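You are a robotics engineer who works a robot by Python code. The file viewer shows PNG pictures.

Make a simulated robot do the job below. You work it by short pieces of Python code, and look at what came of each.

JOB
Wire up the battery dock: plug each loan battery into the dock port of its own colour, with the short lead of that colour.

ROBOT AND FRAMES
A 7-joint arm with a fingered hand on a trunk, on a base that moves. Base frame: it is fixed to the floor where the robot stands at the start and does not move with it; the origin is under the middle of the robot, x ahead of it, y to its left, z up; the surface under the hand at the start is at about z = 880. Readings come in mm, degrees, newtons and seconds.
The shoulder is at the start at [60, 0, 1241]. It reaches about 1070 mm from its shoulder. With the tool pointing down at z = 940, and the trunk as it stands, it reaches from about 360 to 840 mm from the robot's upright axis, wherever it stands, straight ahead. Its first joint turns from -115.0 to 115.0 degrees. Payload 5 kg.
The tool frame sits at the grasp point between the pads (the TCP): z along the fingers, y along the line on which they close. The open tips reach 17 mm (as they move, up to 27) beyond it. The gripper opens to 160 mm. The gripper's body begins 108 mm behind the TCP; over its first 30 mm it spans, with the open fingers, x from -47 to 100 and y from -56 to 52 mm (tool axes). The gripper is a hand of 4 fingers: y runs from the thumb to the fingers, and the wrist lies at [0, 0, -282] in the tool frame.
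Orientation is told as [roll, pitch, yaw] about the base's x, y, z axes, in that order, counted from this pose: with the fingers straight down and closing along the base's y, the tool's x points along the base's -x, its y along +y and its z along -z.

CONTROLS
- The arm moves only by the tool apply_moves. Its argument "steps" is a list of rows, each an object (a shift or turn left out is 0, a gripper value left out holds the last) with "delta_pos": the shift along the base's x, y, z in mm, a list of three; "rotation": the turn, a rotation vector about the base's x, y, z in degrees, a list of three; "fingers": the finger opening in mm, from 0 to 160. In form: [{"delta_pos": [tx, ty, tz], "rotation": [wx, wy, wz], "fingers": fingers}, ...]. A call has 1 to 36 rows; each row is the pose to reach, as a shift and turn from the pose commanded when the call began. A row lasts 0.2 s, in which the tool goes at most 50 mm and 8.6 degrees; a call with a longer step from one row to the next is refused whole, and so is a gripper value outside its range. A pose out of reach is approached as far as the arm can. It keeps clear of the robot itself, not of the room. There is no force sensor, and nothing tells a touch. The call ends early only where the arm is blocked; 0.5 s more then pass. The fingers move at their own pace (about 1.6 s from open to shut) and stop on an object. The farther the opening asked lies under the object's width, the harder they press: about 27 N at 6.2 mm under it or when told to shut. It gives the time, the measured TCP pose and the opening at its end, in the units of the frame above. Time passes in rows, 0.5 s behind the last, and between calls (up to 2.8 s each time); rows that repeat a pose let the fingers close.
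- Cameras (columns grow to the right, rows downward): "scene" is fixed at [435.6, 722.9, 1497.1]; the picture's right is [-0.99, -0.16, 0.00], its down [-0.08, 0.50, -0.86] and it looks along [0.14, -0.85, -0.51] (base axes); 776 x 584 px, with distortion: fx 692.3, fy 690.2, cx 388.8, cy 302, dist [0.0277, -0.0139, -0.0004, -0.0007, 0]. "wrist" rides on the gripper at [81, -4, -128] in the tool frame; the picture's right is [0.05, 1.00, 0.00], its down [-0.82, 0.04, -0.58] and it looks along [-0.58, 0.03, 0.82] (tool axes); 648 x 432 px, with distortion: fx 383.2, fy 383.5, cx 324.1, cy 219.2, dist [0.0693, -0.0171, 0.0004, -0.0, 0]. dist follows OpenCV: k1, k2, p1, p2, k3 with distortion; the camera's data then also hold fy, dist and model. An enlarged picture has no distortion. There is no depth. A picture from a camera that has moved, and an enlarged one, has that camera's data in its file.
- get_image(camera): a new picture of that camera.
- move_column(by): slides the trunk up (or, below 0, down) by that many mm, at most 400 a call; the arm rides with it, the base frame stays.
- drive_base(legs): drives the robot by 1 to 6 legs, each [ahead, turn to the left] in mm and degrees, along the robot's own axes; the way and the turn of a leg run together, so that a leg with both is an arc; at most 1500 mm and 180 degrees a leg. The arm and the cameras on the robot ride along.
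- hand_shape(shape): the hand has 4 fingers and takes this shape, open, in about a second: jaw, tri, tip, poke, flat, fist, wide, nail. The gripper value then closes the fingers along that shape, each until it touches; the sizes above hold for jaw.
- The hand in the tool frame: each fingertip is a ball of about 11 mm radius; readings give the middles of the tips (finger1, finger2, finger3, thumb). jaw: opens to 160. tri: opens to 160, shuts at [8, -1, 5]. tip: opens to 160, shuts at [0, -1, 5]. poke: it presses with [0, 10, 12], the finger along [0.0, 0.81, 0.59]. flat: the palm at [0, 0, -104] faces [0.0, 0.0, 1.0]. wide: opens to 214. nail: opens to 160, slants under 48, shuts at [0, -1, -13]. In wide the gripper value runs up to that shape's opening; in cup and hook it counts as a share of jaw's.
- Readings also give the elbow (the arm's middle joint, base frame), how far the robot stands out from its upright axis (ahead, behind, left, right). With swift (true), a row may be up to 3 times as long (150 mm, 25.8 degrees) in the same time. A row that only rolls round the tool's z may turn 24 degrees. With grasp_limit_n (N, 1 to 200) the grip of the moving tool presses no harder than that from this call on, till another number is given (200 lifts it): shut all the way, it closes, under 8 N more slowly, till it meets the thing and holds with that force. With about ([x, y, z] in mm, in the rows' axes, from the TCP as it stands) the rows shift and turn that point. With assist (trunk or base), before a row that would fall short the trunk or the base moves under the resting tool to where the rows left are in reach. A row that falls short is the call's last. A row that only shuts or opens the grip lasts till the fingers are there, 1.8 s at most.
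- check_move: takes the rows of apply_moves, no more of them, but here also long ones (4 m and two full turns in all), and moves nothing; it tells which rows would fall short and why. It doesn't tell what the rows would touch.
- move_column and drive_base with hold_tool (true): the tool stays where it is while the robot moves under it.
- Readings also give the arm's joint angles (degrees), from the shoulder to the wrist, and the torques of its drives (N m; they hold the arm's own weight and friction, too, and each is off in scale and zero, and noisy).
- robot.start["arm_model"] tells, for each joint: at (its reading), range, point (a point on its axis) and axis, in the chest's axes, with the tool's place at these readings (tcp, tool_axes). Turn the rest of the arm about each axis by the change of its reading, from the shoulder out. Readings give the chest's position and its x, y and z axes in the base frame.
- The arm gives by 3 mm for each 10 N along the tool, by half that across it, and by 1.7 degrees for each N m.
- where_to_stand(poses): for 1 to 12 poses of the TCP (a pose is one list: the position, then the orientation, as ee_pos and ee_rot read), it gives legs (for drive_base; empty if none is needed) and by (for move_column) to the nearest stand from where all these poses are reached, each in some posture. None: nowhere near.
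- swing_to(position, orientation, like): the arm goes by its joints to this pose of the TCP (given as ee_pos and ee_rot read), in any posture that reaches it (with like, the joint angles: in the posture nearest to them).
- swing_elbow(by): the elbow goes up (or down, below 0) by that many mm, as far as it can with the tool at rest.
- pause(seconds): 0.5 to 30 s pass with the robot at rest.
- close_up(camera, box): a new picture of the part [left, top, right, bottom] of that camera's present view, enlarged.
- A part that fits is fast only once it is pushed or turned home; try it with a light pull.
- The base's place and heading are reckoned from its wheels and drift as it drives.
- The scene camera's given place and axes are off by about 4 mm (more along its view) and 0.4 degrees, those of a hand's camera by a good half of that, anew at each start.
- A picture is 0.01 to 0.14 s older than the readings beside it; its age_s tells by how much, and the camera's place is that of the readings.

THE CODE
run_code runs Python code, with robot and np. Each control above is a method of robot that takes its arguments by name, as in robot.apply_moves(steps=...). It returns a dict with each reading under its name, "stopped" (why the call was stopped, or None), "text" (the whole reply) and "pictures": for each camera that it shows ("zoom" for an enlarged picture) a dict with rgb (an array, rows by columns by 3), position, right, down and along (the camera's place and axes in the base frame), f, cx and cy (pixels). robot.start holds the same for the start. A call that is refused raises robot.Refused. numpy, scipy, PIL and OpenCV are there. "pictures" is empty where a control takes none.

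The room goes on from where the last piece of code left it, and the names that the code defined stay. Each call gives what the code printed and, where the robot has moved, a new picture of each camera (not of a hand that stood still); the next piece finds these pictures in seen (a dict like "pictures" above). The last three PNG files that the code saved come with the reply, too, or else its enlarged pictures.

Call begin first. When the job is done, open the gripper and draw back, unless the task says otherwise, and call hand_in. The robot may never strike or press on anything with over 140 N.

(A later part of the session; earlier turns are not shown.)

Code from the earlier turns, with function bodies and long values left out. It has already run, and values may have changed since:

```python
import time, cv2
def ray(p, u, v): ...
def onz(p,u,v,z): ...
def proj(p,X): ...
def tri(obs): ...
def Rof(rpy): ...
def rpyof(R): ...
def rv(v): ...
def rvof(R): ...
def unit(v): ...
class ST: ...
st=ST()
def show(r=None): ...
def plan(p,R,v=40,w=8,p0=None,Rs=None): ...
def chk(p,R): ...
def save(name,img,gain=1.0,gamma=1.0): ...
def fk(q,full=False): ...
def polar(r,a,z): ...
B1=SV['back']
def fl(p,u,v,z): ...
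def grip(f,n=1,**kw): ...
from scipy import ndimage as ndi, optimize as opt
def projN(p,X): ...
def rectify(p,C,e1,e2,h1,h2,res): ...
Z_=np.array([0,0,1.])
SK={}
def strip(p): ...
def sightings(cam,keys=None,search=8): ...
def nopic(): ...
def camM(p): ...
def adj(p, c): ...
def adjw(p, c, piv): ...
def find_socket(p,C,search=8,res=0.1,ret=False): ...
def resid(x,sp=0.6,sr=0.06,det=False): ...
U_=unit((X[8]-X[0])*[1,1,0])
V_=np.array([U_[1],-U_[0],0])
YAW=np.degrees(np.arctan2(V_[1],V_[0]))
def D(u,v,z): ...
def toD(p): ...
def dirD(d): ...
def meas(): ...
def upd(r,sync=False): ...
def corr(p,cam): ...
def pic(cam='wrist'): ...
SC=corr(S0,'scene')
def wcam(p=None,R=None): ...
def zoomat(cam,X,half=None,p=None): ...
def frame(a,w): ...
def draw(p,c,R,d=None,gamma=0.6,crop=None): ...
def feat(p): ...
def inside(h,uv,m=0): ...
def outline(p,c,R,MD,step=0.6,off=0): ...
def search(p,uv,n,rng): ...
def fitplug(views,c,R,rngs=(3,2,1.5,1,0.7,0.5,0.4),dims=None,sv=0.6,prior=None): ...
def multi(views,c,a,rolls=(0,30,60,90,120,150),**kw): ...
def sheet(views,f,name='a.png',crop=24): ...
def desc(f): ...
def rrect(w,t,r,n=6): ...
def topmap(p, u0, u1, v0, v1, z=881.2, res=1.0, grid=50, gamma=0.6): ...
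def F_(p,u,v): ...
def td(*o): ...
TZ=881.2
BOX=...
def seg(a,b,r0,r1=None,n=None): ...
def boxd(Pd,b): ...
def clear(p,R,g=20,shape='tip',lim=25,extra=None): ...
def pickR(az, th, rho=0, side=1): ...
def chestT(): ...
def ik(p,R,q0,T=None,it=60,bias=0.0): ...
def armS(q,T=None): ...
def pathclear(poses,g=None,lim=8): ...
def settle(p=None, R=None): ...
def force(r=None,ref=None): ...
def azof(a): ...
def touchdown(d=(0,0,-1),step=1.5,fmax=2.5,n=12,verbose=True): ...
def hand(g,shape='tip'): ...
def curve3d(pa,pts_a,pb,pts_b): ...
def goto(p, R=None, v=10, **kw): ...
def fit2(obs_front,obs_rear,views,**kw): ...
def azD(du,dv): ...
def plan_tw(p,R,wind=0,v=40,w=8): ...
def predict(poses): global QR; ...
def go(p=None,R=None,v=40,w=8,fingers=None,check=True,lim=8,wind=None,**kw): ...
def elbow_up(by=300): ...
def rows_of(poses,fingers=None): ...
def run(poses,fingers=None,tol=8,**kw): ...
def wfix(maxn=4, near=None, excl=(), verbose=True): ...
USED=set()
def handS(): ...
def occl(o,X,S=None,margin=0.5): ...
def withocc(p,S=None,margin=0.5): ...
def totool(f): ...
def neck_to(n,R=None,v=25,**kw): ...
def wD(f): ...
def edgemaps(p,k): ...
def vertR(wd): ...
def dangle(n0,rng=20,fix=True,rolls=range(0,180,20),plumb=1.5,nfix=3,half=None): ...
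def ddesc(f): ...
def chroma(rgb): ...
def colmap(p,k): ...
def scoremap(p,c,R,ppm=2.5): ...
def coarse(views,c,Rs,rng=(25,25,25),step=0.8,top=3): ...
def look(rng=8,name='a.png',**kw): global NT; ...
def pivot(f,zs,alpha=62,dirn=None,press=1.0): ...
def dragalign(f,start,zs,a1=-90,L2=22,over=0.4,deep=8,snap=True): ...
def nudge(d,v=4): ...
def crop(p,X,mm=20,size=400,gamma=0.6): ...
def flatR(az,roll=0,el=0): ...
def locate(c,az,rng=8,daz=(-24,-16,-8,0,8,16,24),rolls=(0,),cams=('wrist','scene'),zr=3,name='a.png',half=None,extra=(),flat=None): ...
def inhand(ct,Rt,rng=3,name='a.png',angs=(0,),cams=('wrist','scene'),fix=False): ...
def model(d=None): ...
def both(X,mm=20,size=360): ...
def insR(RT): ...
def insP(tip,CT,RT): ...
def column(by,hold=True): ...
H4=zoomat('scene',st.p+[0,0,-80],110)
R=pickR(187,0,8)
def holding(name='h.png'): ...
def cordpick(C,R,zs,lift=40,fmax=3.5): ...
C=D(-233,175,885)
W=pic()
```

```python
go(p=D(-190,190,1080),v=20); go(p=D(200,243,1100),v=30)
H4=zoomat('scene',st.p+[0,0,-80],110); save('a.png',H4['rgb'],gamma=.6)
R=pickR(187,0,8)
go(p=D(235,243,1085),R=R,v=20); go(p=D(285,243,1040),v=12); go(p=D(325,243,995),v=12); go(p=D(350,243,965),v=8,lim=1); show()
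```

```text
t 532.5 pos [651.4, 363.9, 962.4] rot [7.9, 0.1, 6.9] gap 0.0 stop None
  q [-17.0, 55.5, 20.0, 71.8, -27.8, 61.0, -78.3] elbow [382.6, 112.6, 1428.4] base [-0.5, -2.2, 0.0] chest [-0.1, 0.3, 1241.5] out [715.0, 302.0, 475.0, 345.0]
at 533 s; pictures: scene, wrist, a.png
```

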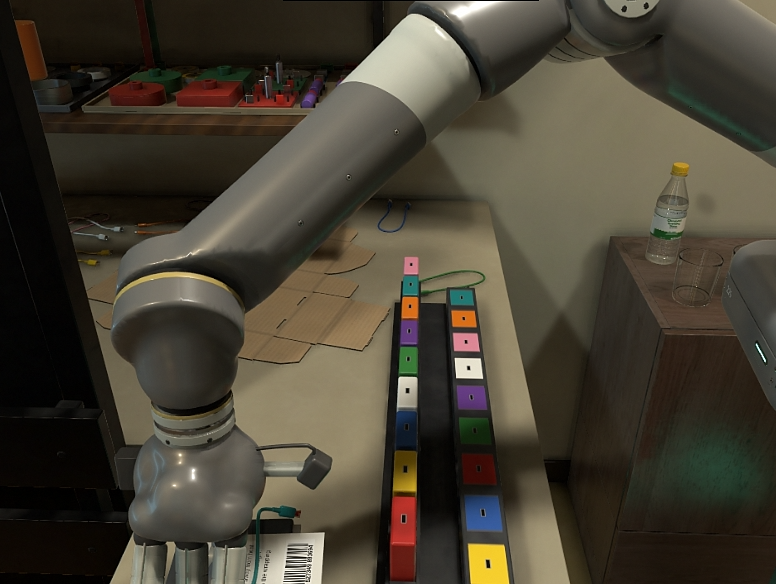

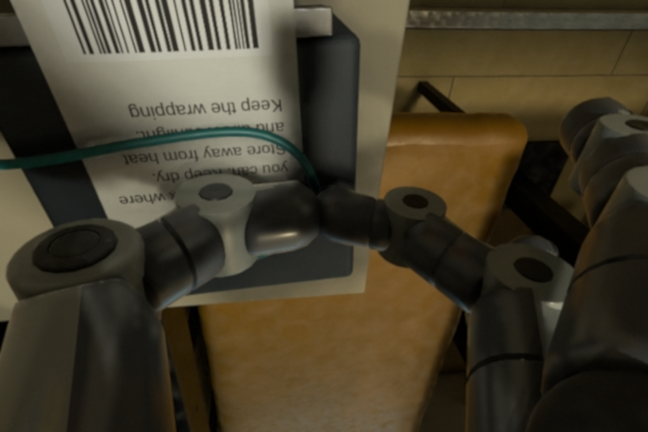

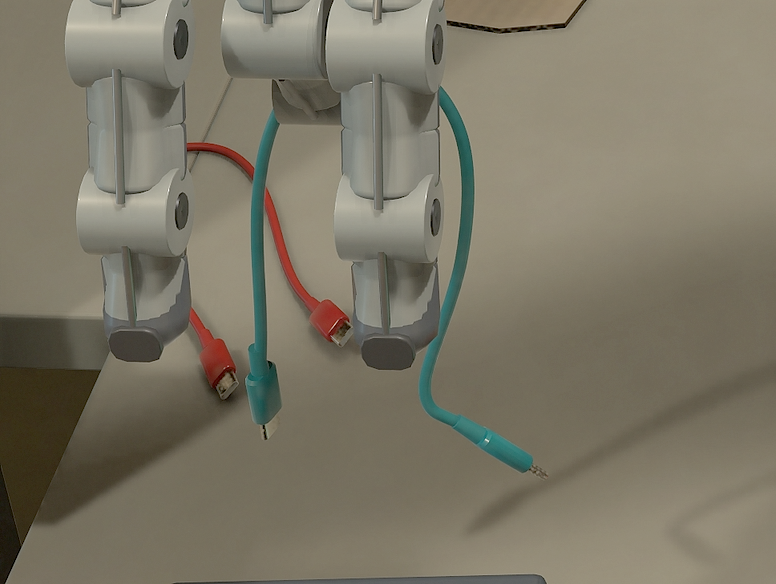

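```python
go(p=D(360,285,964),R=pickR(187+25,0,8),v=6,w=4,lim=1)
H4=zoomat('scene',D(240,230,950),80); save('a.png',H4['rgb'],gamma=.6)
W=pic(); save('b.png',topmap(W,190,400,150,340,z=953,res=0.45,grid=25))
```

```text
at 537 s; pictures: scene, wrist, a.png, b.png
```

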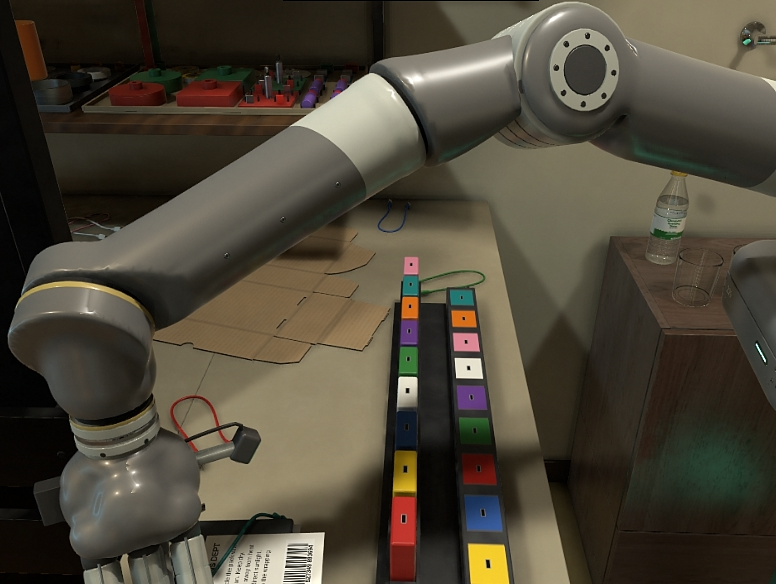

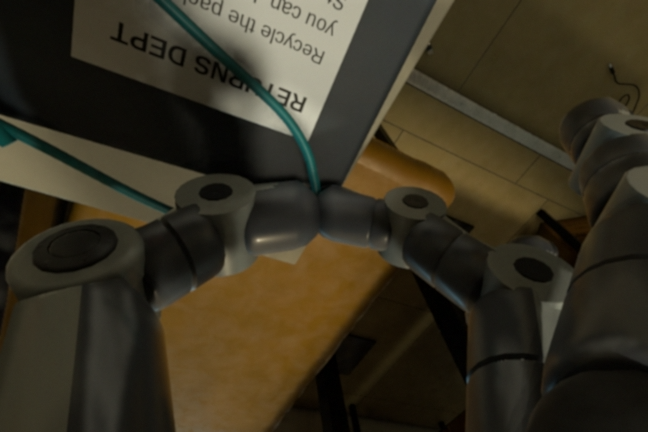

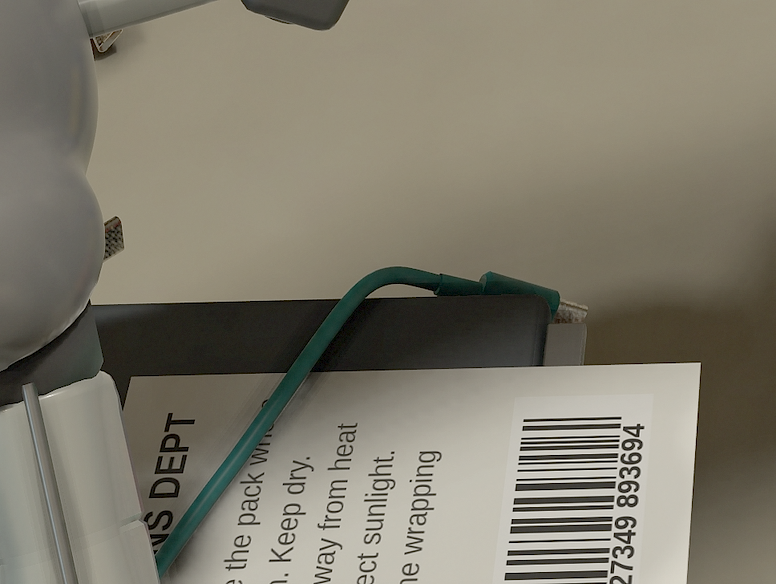

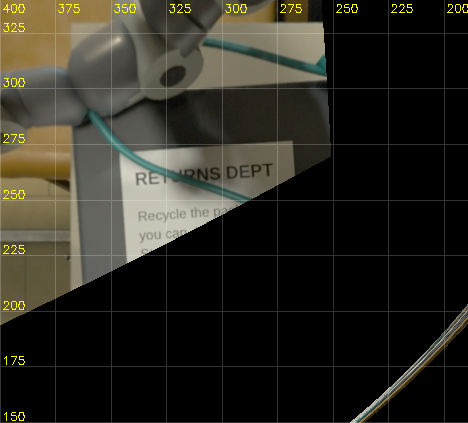

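```python
go(p=D(330,260,1100),R=pickR(187,0,2),v=15,lim=1); go(p=D(130,200,1100),v=30); go(p=D(120,200,1030),v=20); go(p=D(70,200,950),v=15); go(p=D(10,200,900),v=12); goto(D(-5,200,885),v=6,check=False)
grip(16,2,grasp_limit_n=20); go(p=st.p+[0,0,12],v=6,check=False); go(p=D(60,200,1040),fingers=100)
W=pic(); save('a.png',topmap(W,-60,240,110,350,z=884,res=0.5,grid=25))
```

```text
Traceback (most recent call last):
  File "code89", line 2, in <module>
    go(p=D(330,260,1100),R=pickR(187,0,2),v=15,lim=1); go(p=D(130,200,1100),v=30); go(p=D(120,200,1030),v=20); go(p=D(70,200,950),v=15); go(p=D(10,200,900),v=12); goto(D(-5,200,885),v=6,check=False)
                                                                                                                                         ~~^^^^^^^^^^^^^^^^^^^^^^
  File "code47", line 25, in go
    if wc: raise RuntimeError(f'path not clear: {wc}')
           ^^^^^^^^^^^^^^^^^^^^^^^^^^^^^^^^^^^^^^^^^^^
RuntimeError: path not clear: {('outer', 'table'): 7.2}
at 548 s; pictures: scene, wrist
```

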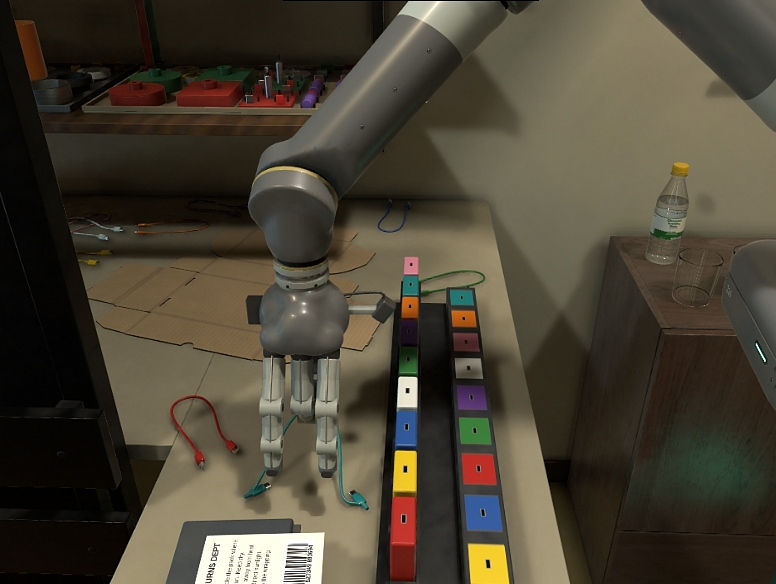

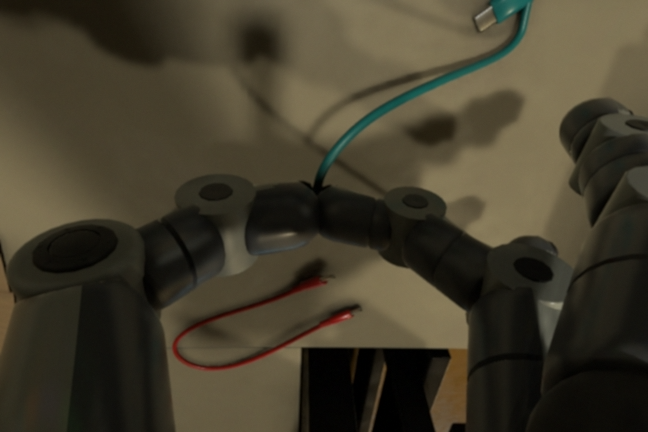

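```python
go(p=D(0,210,905),R=pickR(187,0,8),v=12,lim=1); goto(D(-30,210,886),v=6,check=False)
grip(16,2,grasp_limit_n=20); go(p=st.p+[0,0,12],v=6,check=False); go(p=D(40,210,1040),R=pickR(187,0,0),fingers=100)
W=pic(); save('a.png',topmap(W,-80,220,110,350,z=884,res=0.5,grid=25))
```

```text
at 554 s; pictures: scene, wrist, a.png
```

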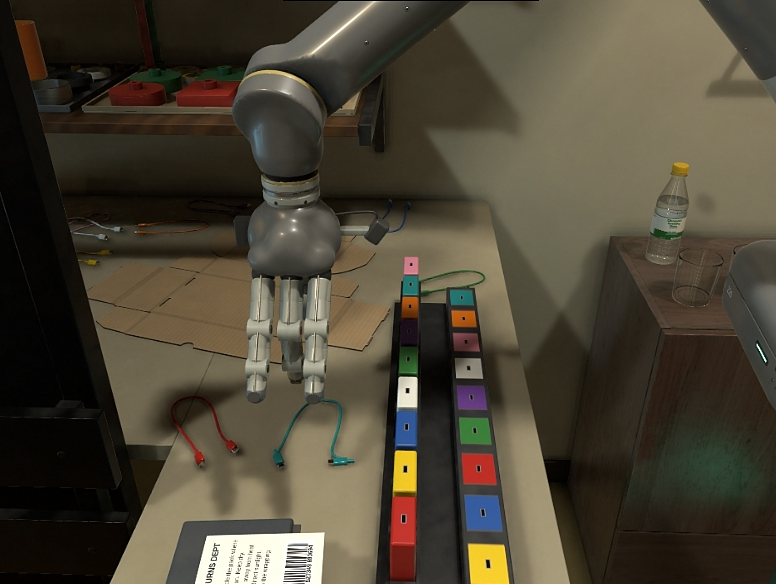

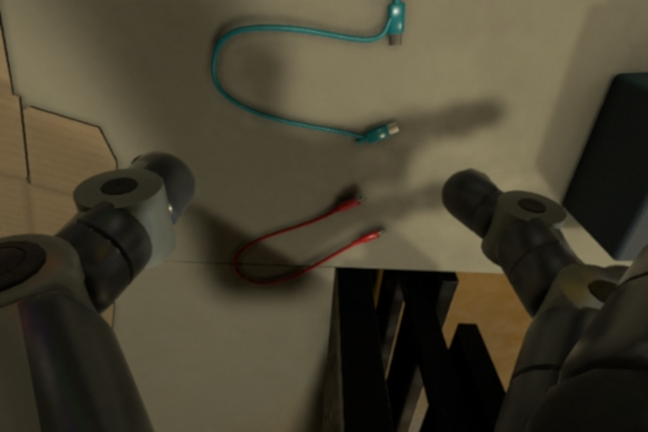

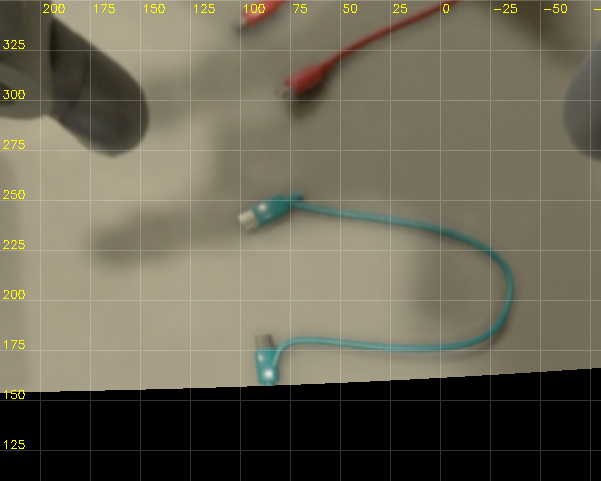

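```python
R=pickR(90,0,1); go(p=D(45,235,1000),R=R,fingers=16); grip(16,2); go(p=D(45,243,925))
s=cordpick(D(45,243.5,0),R,TZ,fmax=4)
go(p=D(45,220,1150),v=25); go(p=D(120,160,1270),v=30); go(p=D(231,20,1270),R=pickR(187,0,0),v=25); upd(robot.pause(seconds=1)); show()
H4=zoomat('scene',st.p+[0,0,-150],190); save('a.png',H4['rgb'],gamma=.6)
```

```text
touch True [-0.92 -0.77 -1.82]
0.1 [[30.2, 125.2, -14.8], [0.1, 7.9, -12.1], [-29.4, 121.3, -11.2], [0.3, -13.0, -14.8]]
cord above tips 1.0
t 577.0 pos [443.4, 217.3, 1268.5] rot [-0.2, 0.0, 7.0] gap 0.1 stop None
  q [-21.5, 2.1, 8.3, 104.8, -25.9, 87.0, -92.4] elbow [104.9, 26.5, 1625.0] base [-0.5, -2.2, 0.0] chest [-0.2, 0.2, 1241.3] out [496.0, 302.0, 345.0, 345.0]
at 578 s; pictures: scene, wrist, h.png, a.png
```

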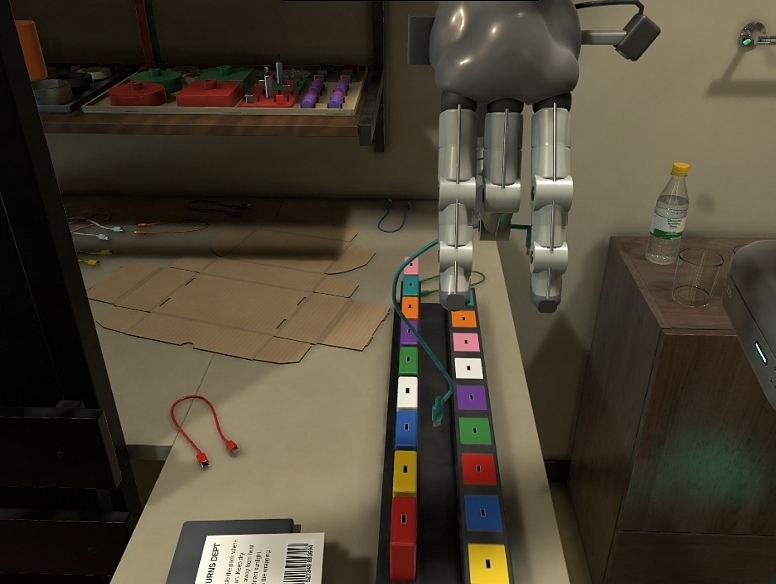

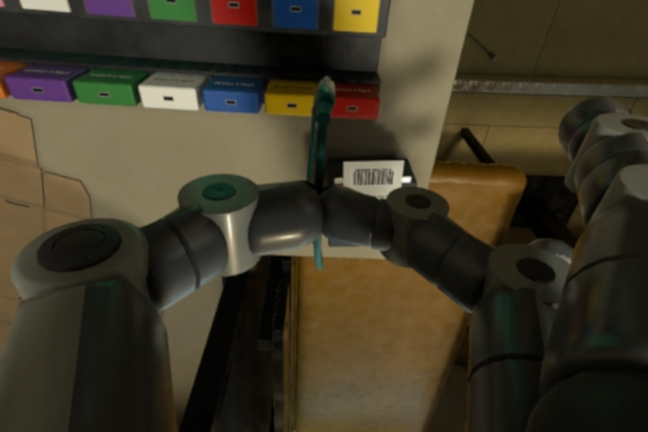

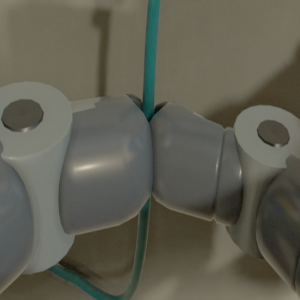

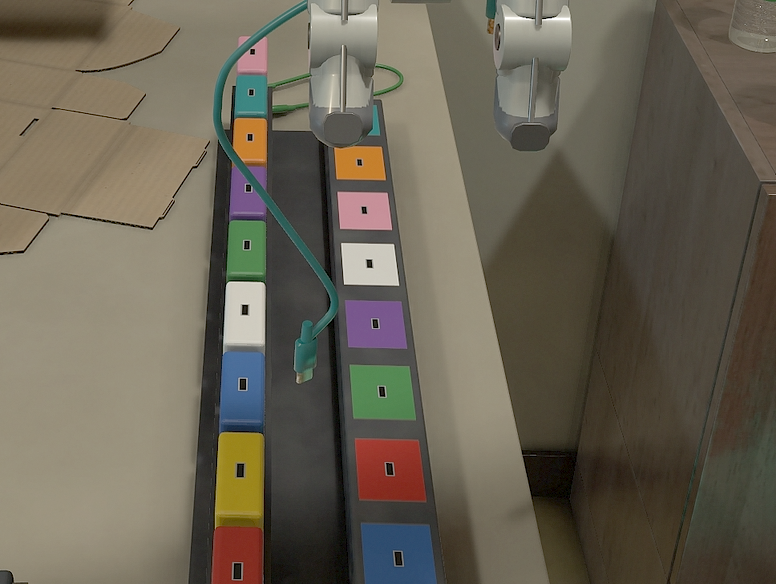

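```python
print('rear wall',onz(B1,350,384,0))
def basepose():
    x,y,h=st.last['robot x, y, heading']; p=st.oR@np.array([x,y,0])+st.ot; return toD(p)[:2], h+np.degrees(np.arctan2(st.oR[1,0],st.oR[0,0]))-YAW
def drive(legs,hold=False):
    p0,R0_=meas(); r=upd(robot.drive_base(legs=legs,hold_tool=hold)); p1,R1=meas()
    if not hold: st.p=st.p+(p1-p0); st.R=rv([0,0,rvof(R1@R0_.T)[2]])@st.R
    print('drive',r['stopped'],'base (u,v),heading',basepose(),'tool',toD(p1),'err',p1-st.p); return r
def reloc(maxn=6,search=12,keys=None):
    P=wcam(); obs=[]; cand=[]
    for k,X in SK.items():
        if k in USED or np.dot(X-P['position'],P['along'])<60: continue
        u,v=proj(P,X); d=X-P['position']
        if not(25<u<623 and 18<v<414) or -unit(d)[2]<0.35: continue
        if occl(P['position'],X[None]+np.array([[0,0,0],9*U_,-9*U_,7*V_,-7*V_]),margin=2).any(): continue
        cand.append(k)
    if len(cand)>maxn: cand=[cand[i] for i in np.unique(np.linspace(0,len(cand)-1,maxn).round().astype(int))]
    for k in cand:
        z=zoomat('wrist',SK[k]); uv,s,Xs=find_socket(z,SK[k],search)
        if s>2.8: obs.append((k,z,uv))
    if len(obs)<2: print('reloc: too few',cand); return False
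    pm=meas()[0]
    def fn(x): return np.r_[np.concatenate([(projN(adjw(z,x,pm),SK[k])[0]-uv)/0.4 for k,z,uv in obs]),x[:3]/[10,10,1],x[3:]/[.06,.06,1]]
    s=opt.least_squares(fn,np.zeros(6)); s=opt.least_squares(fn,s.x,loss='cauchy',f_scale=4); x=s.x
    Rz=rv([0,0,x[5]]); t=np.array([x[0],x[1],0]); ok=np.median(np.abs(s.fun[:-6]))<2
    print('reloc',[o[0] for o in obs],x,'res',np.abs(s.fun[:-6]).max().round(1),'ok',ok)
    if ok:
        st.oR=Rz@st.oR; st.ot=pm+Rz@(st.ot-pm)+t; st.p=pm+Rz@(st.p-pm)+t; st.R=Rz@st.R
    return ok
drive([[-180,0]],hold=True); reloc(); show(); nopic()
```

```text
rear wall [-1685.91  -578.97     0.  ]
drive None base (u,v),heading (array([  93.86, -626.49]), np.float64(-7.168540253235811)) tool [ 231.15   20.82 1267.9 ] err [ 0.8   0.25 -2.1 ]
reloc ['Bpurple', 'Bgreen', 'Bwhite', 'Bblue', 'Byellow', 'Bred'] [ 3.07 -0.26 -0.32  0.01  0.   -0.  ] res 0.7 ok True
t 581.8 pos [444.0, 217.9, 1267.9] rot [-0.2, 0.0, 7.1] gap 0.1 stop None
  q [-17.4, 26.9, 5.7, 71.7, -32.7, 98.0, -104.0] elbow [78.9, 67.2, 1568.3] base [-181.5, 2.0, -0.1] chest [-180.1, 1.2, 1241.3] out [676.0, 302.0, 345.0, 345.0]
at 583 s; pictures: scene, wrist, n.png
```

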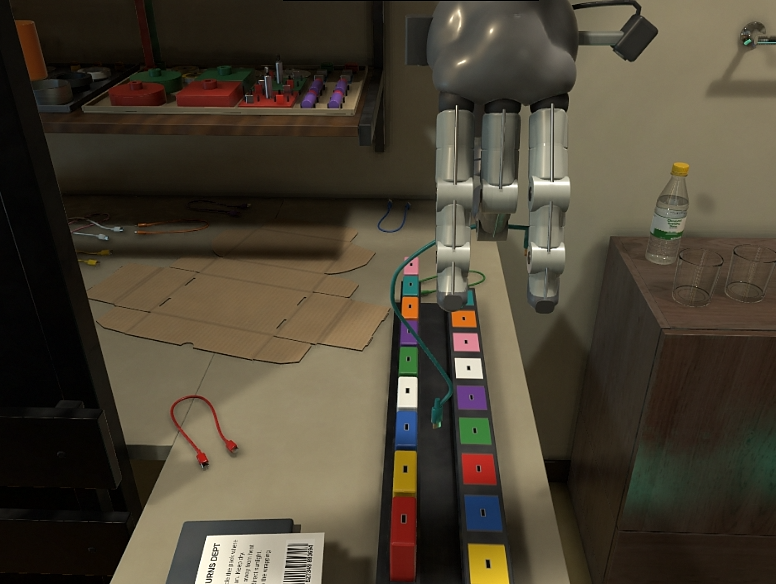

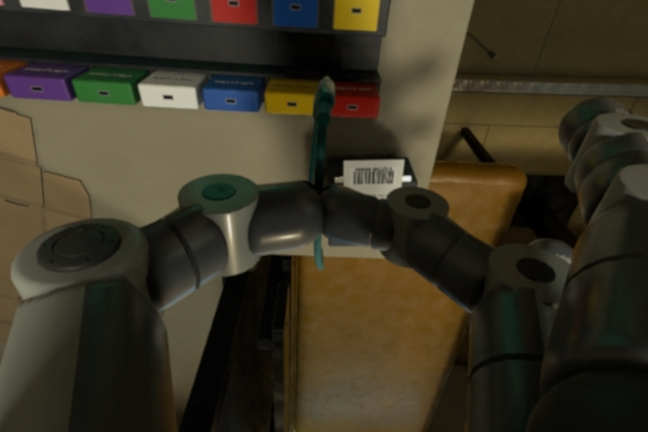

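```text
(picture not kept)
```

```python
def onu(p,x,y,u):
    o,r=ray(p,x,y); t=(u-toD(o)[0])/(r@U_); return toD(o+t*r)
Xd=onu(SC,436,428,231); print('X tip',Xd,'bulge',onu(SC,394,290,231)); dv=Xd[1]-toD(meas()[0])[1]; dz=Xd[2]-meas()[0][2]
go(p=D(165,52-dv,1000-dz),v=25); go(p=D(165,52-dv,890-dz),v=15)
H4=zoomat('scene',D(165,20,960),130); save('a.png',H4['rgb'],gamma=.6)
go(p=D(165,-70,1000),v=15); go(p=D(165,-125,920),v=12); go(p=D(165,-135,865),v=10); show()
H4=zoomat('scene',D(165,-30,920),130); save('b.png',H4['rgb'],gamma=.6)
```

```text
X tip [ 231.     55.28 1065.98] bulge [ 231.     94.53 1213.37]
Traceback (most recent call last):
  File "code93", line 7, in <module>
    go(p=D(165,-70,1000),v=15); go(p=D(165,-125,920),v=12); go(p=D(165,-135,865),v=10); show()
                                                            ~~^^^^^^^^^^^^^^^^^^^^^^^^
  File "code47", line 25, in go
    if wc: raise RuntimeError(f'path not clear: {wc}')
           ^^^^^^^^^^^^^^^^^^^^^^^^^^^^^^^^^^^^^^^^^^^
RuntimeError: path not clear: {('outer', 'table'): -1.0}
at 592 s; pictures: scene, wrist, a.png
```

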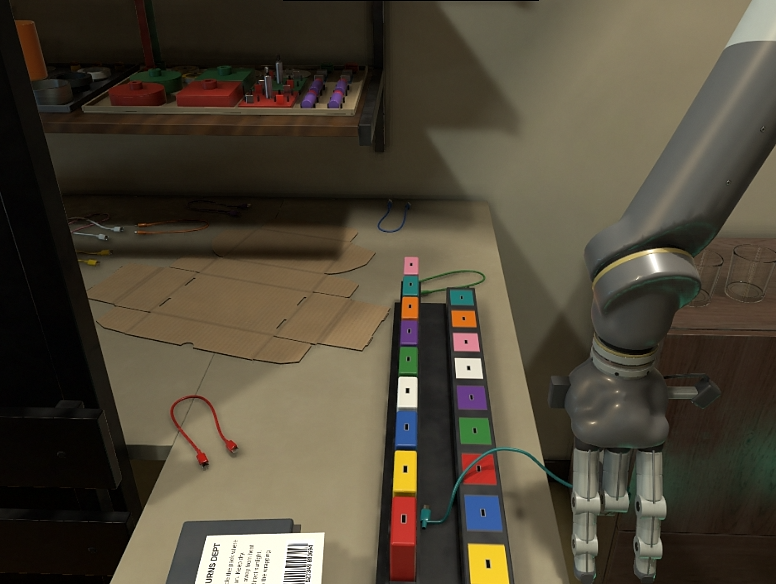

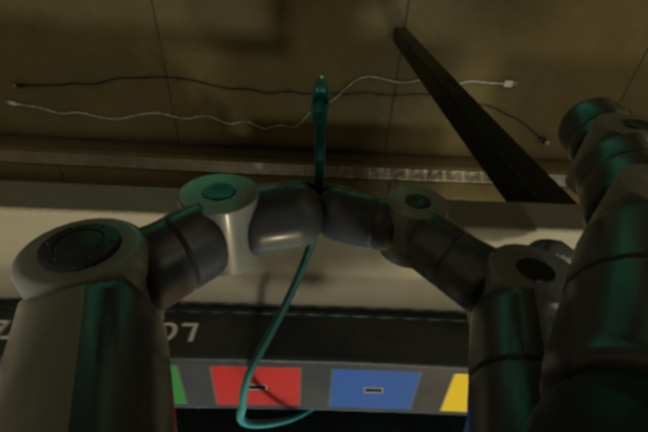

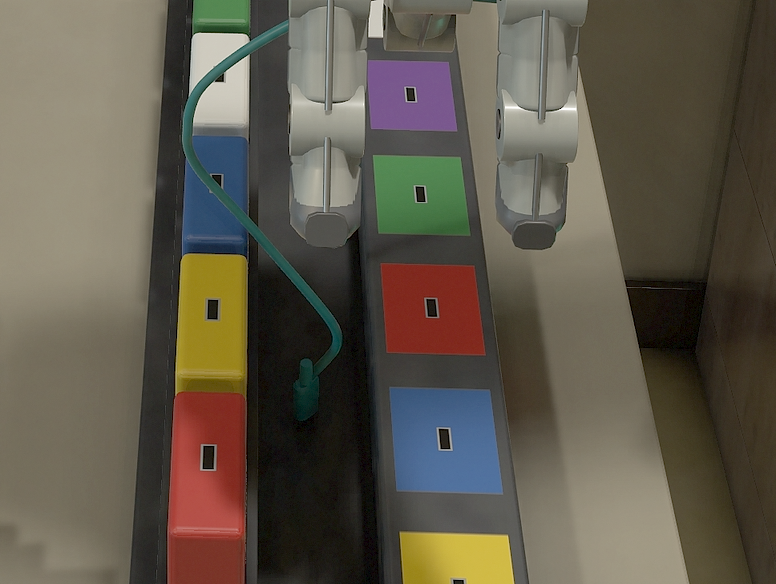

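```python
go(p=D(165,-146,905),v=10); go(p=D(165,-146,862),v=8,lim=4)
H4=zoomat('scene',D(165,-30,920),130); save('a.png',H4['rgb'],gamma=.6)
grip(20,2,grasp_limit_n=20); go(p=D(165,-190,875),v=10); go(p=D(165,-200,900),R=pickR(187,-30,0),fingers=80)
H4=zoomat('scene',D(165,-30,920),130); save('b.png',H4['rgb'],gamma=.6); show()
```

```text
Traceback (most recent call last):
  File "code94", line 4, in <module>
    grip(20,2,grasp_limit_n=20); go(p=D(165,-190,875),v=10); go(p=D(165,-200,900),R=pickR(187,-30,0),fingers=80)
                                                             ~~^^^^^^^^^^^^^^^^^^^^^^^^^^^^^^^^^^^^^^^^^^^^^^^^^
  File "code47", line 28, in go
    if 'every row is in reach' not in t: raise RuntimeError('check_move: '+t[:600])
                                         ^^^^^^^^^^^^^^^^^^^^^^^^^^^^^^^^^^^^^^^^^^
RuntimeError: check_move: would fall short: row 3, 4 (row 3: joint 4 at its end (1 is at the shoulder); short by 3.0 mm and 3.0 degrees; the last pose is in reach with the trunk moved by 100.0 mm; with assist the robot looks for a place from which the rows are in reach)
fingertips at the last pose, as now bent (base frame): [[182.0, 245.0, 895.0], [222.0, 146.0, 908.0], [234.0, 251.0, 925.0], [226.0, 102.0, 910.0]]
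at 600 s; pictures: scene, wrist, a.png
```

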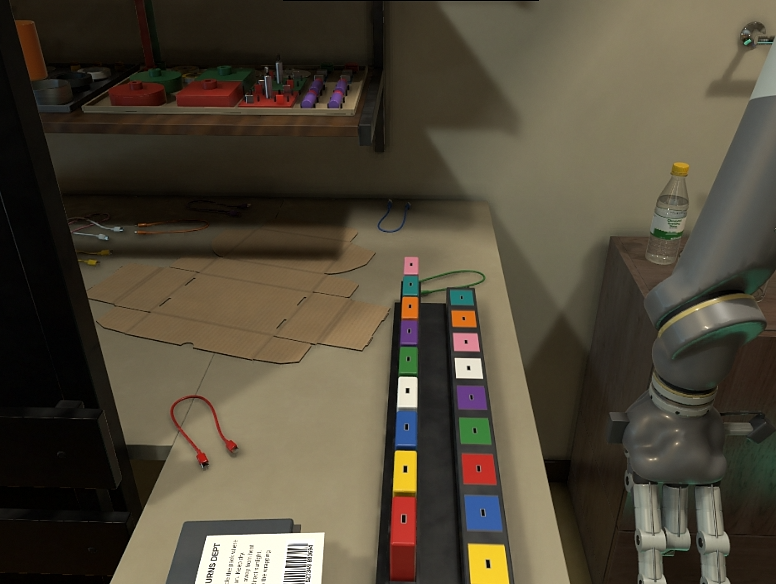

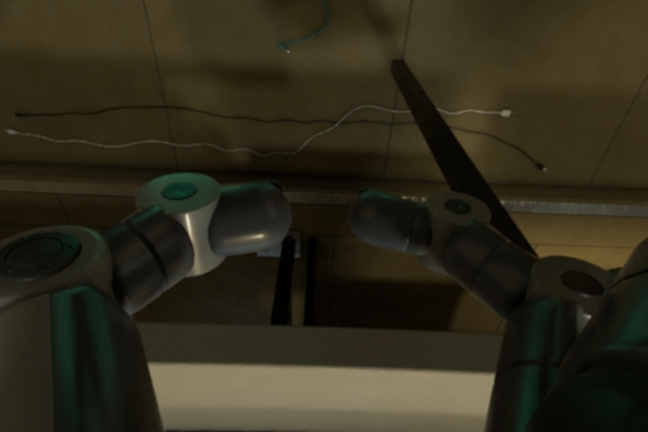

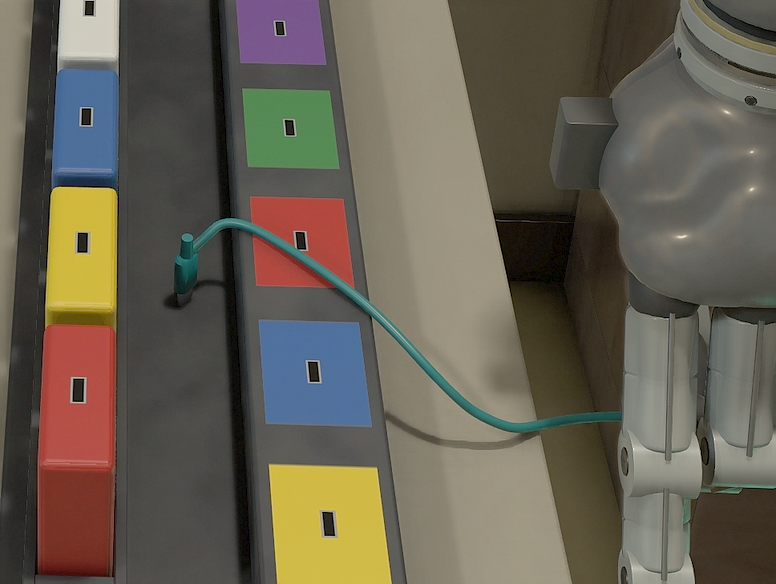

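```python
go(p=D(140,-190,875),R=pickR(187,15,0),fingers=100); W=pic()
save('a.png',topmap(W,-60,320,-330,50,z=2,res=0.7,grid=50,gamma=0.5)); show(); print(basepose())
```

```text
t 600.7 pos [243.2, 100.8, 872.4] rot [-0.1, 15.1, 7.2] gap 108.5 stop None
  q [-7.5, 41.8, 7.6, 119.7, -16.4, 39.5, -88.0] elbow [162.3, 41.9, 1503.7] base [-181.4, 2.0, -0.1] chest [-179.5, -0.5, 1240.4] out [557.0, 302.0, 345.0, 345.0]
(array([  93.27, -623.39]), np.float64(-7.173515613706999))
at 601 s; pictures: scene, wrist, a.png
```

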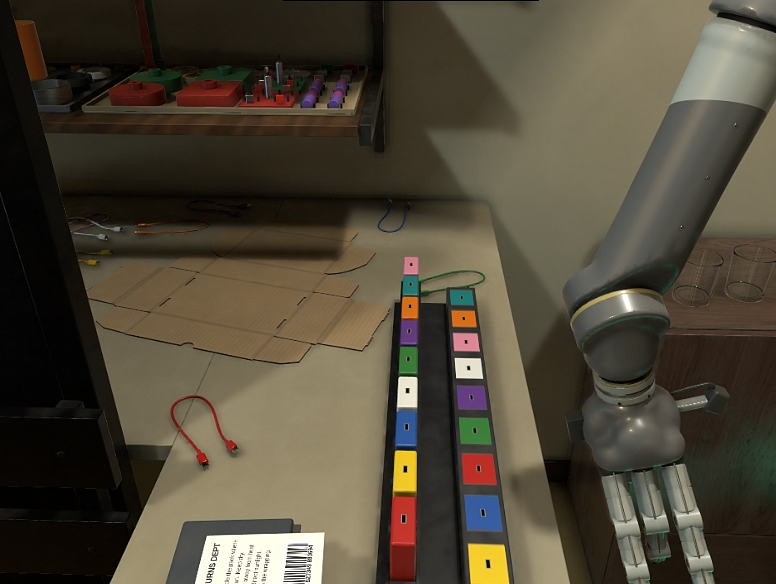

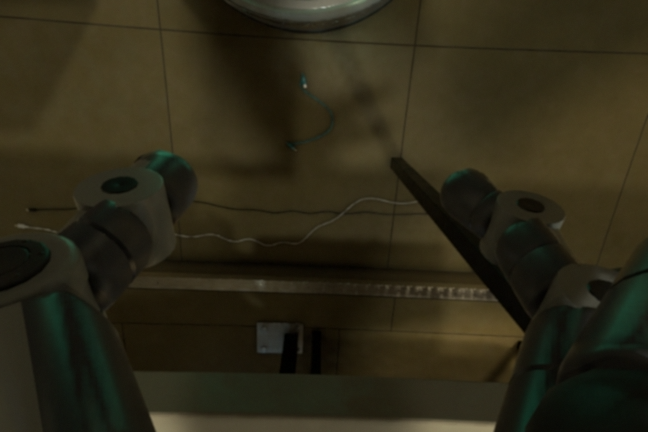

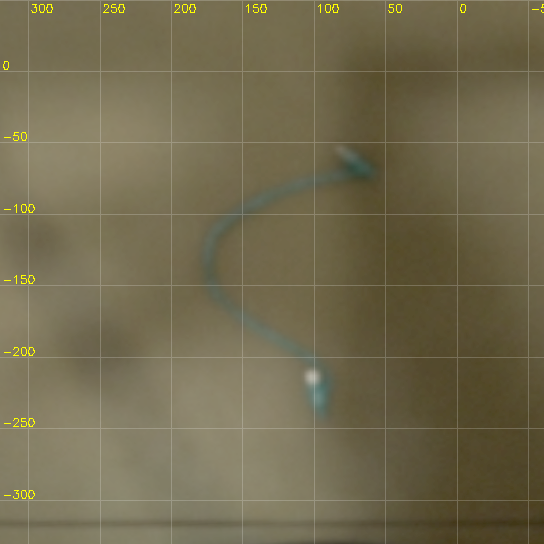

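```python
import inspect
show()
print(BOX)
```

```text
t 600.7 pos [243.2, 100.8, 872.4] rot [-0.1, 15.1, 7.2] gap 108.5 stop None
  q [-7.5, 41.8, 7.6, 119.7, -16.4, 39.5, -88.0] elbow [162.3, 41.9, 1503.7] base [-181.4, 2.0, -0.1] chest [-179.5, -0.5, 1240.4] out [557.0, 302.0, 345.0, 345.0]
{'table': [(-790, 406), (-93, 386), (850, 881.2)], 'table2': [(-790, 64), (386, 1500), (850, 881.2)], 'wall': [(-1500, -788), (-1500, 1500), (0, 2500)], 'dock': [(-302, 302), (-30, 29), (880, 921.2)], 'tray': [(-320, 320), (29, 112), (880, 888)], 'rack': [(-302, 302), (66, 102), (880, 930)], 'bats': [(-295, 295), (70.5, 97.5), (880, 981.2)], 'box': [(245, 370), (180, 308), (880, 953)], 'label': [(256, 342), (154, 200), (945, 958)], 'panel': [(64, 290), (400, 1500), (0, 1800)], 'shelf': [(-790, -358), (148, 1500), (1141, 1800)], 'cab': [(-900, -360), (-1500, -335), (0, 800)], 'cabstuff': [(-900, -430), (-1500, -380), (0, 1050)]}
at 601 s; pictures: none, as the robot has not moved
```

```python
go(D(150,-215,872),pickR(187,0,0),v=30)
def armclear(lim=60):
    pm,Rm=meas(); print('clear',clear(pm,Rm,st.last['finger_gap'],st.last['shape'],lim,armS(st.last['joint angles']))[:5],'elbow',toD(np.array(st.last['elbow'])))
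armclear()
column(-200,hold=False); armclear()
column(-220,hold=False); armclear()
go(D(165,-160,450),v=30); armclear()
p=pic('wrist'); save('a.png',topmap(p,-50,400,-330,50,z=2,res=0.7))
```

```text
clear [] elbow [ 119.54 -316.78 1533.2 ]
column [-180.0, -0.0, 1041.4] None [-0.6  -0.69 -2.9 ]
clear [] elbow [ 129.02 -316.01 1332.5 ]
column [-179.4, 0.7, 822.6] None [-0.9  -0.49 -2.4 ]
clear [] elbow [ 127.19 -313.41 1114.6 ]
clear [(41.3, 'fore', 'table')] elbow [ 129.37 -297.72 1101.4 ]
at 609 s; pictures: scene, wrist, a.png
```

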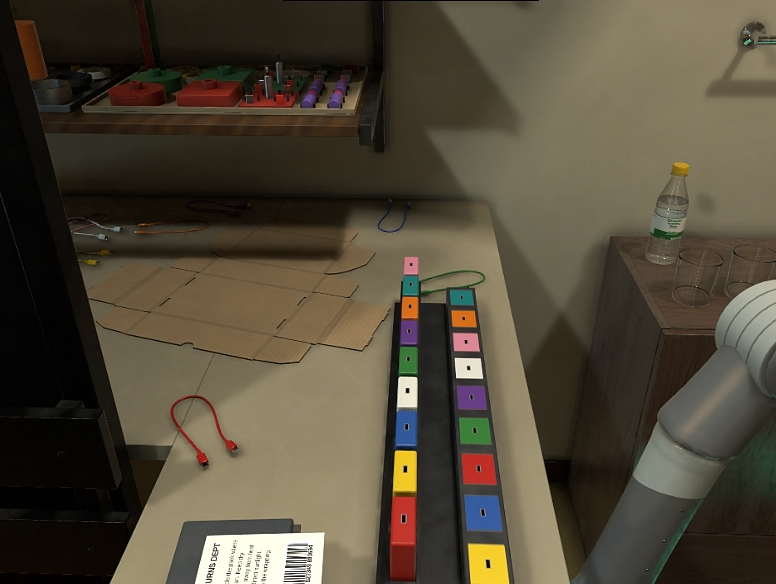

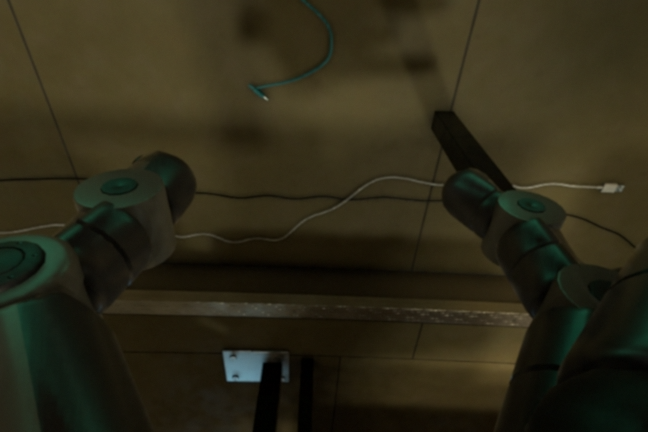

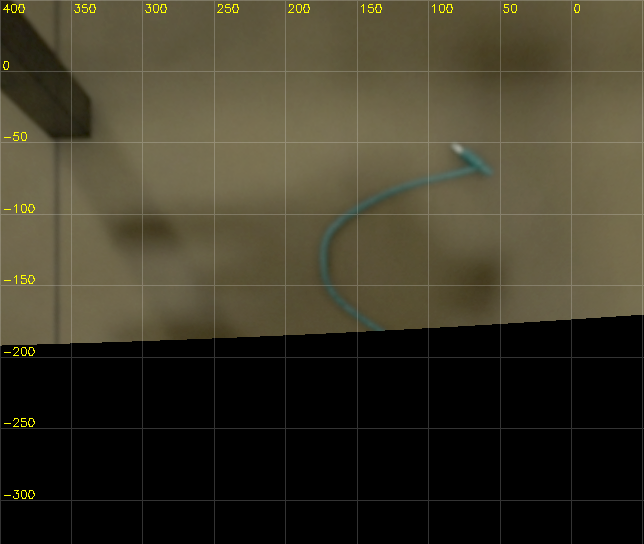

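```python
column(-200,hold=False); armclear()
column(-150,hold=False); armclear()
go(D(173,-135,75),pickR(187,0,6),v=20,fingers=20); armclear()
print(st.last['fingertips'])
p=pic('wrist'); save('a.png',topmap(p,50,300,-230,-30,z=2,res=0.4,grid=25))
```

```text
column [-181.0, 0.6, 622.4] None [ 0.17 -2.25 -0.1 ]
clear [] elbow [ 127.61 -297.34  905.  ]
column [-180.7, 0.3, 471.7] None [-1.43 -0.85 -0.1 ]
clear [] elbow [ 127.11 -298.2   750.5 ]
clear [] elbow [  84.77 -268.79  727.1 ]
[[30.0, 124.8, -14.6], [0.1, 36.6, -7.4], [-31.0, 123.8, -15.8], [0.1, -46.2, 0.8]]
at 616 s; pictures: scene, wrist, a.png
```

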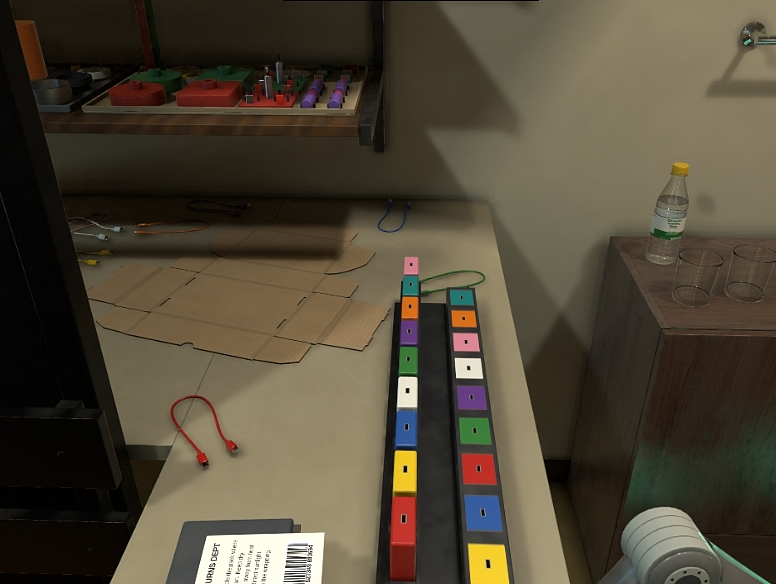

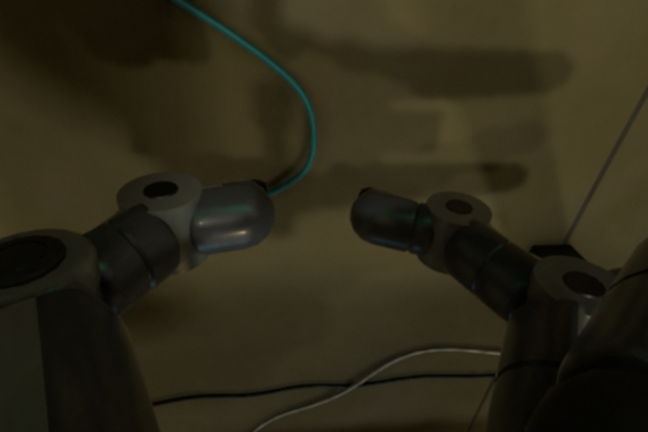

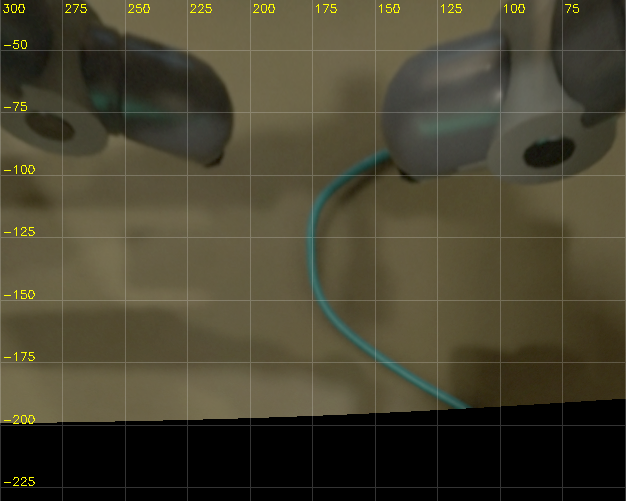

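```python
grip(22,2)
p1=pic('wrist')
goto(D(175,-131,28),v=15,check=False)
p2=pic('wrist'); print(st.last['fingertips'])
save('a.png',np.hstack([topmap(q,140,210,-180,-90,z=2,res=0.2,grid=10) for q in (p1,p2)]))
```

```text
[[30.0, 124.8, -14.6], [-0.6, 20.0, -11.7], [-30.2, 124.5, -13.8], [-0.4, -23.9, -13.9]]
at 618 s; pictures: scene, wrist, a.png
```

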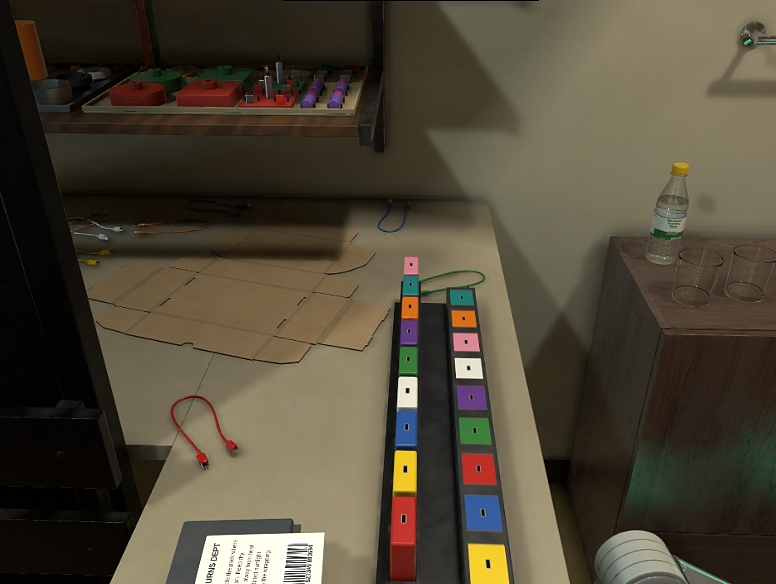

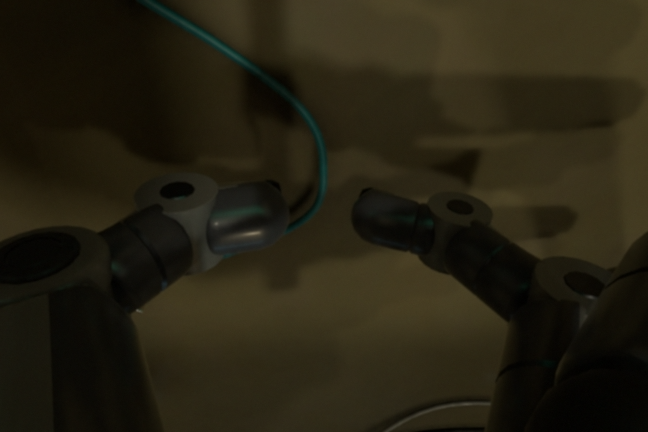

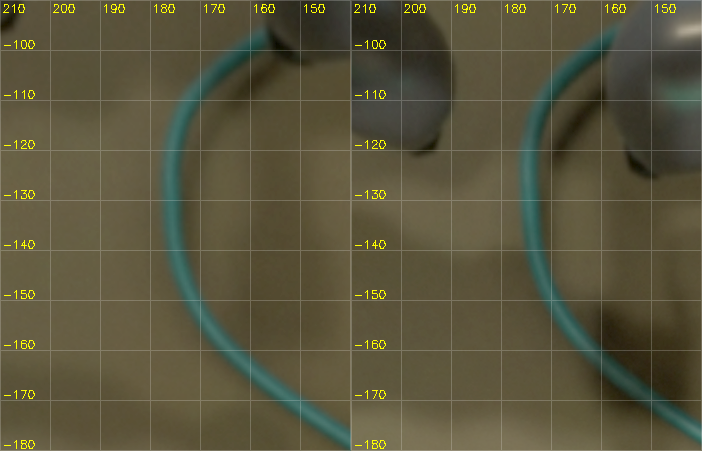

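```python
grip(14,2)
cordpick(D(174.5,-131,0),pickR(187,0,6),0.0,lift=60,fmax=4)
```

```text
touch True [ 2.24 -1.09  1.56]
0.0 [[29.9, 118.7, -10.1], [-0.6, 5.9, -12.1], [-29.8, 118.3, -8.3], [-1.0, -10.8, -14.0]]
cord above tips 1.0
at 625 s; pictures: scene, wrist, h.png
```

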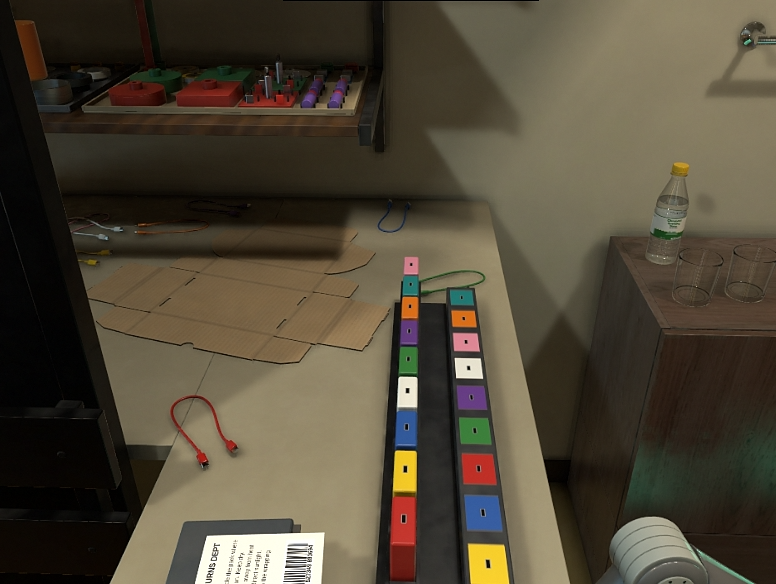

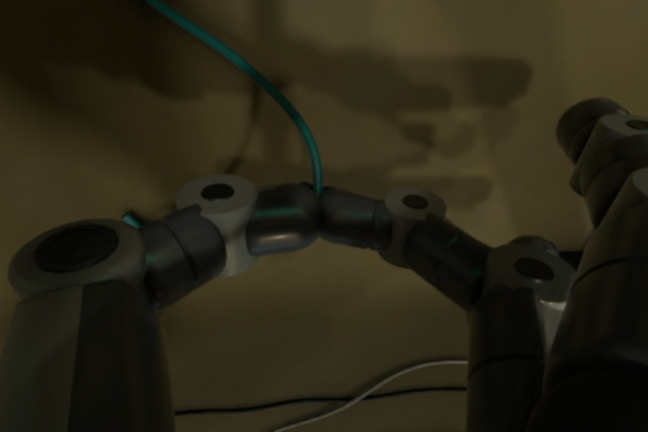

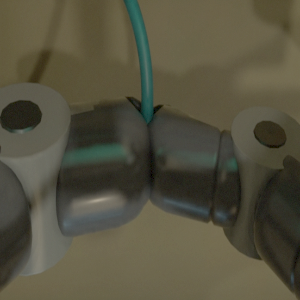

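```python
column(250,hold=False); holding(None)
go(D(150,-215,toD(st.p)[2]+40),pickR(187,0,0),v=20); armclear()
column(300,hold=False); armclear(); holding(None)
column(220,hold=False); armclear(); holding(None)
print(toD(st.p))
go(st.p+Z_*(1110-st.p[2]),v=30); armclear(); holding()
```

```text
column [-178.9, 0.1, 719.1] None [-1.97 -1.88 -2.19]
cord above tips 1.0
clear [] elbow [ 127.75 -313.04 1014.3 ]
column [-179.8, 0.0, 1020.1] None [-1.3  -1.99 -1.39]
clear [] elbow [ 127.09 -312.62 1315.1 ]
cord above tips 1.0
column [-179.5, 0.1, 1240.8] None [-0.5  -1.49 -1.39]
clear [] elbow [ 129.99 -310.85 1532.7 ]
cord above tips 1.0
[ 150.   -215.    869.39]
clear [] elbow [  91.04 -529.8  1627.1 ]
cord above tips 1.0
at 644 s; pictures: scene, wrist, h.png
```

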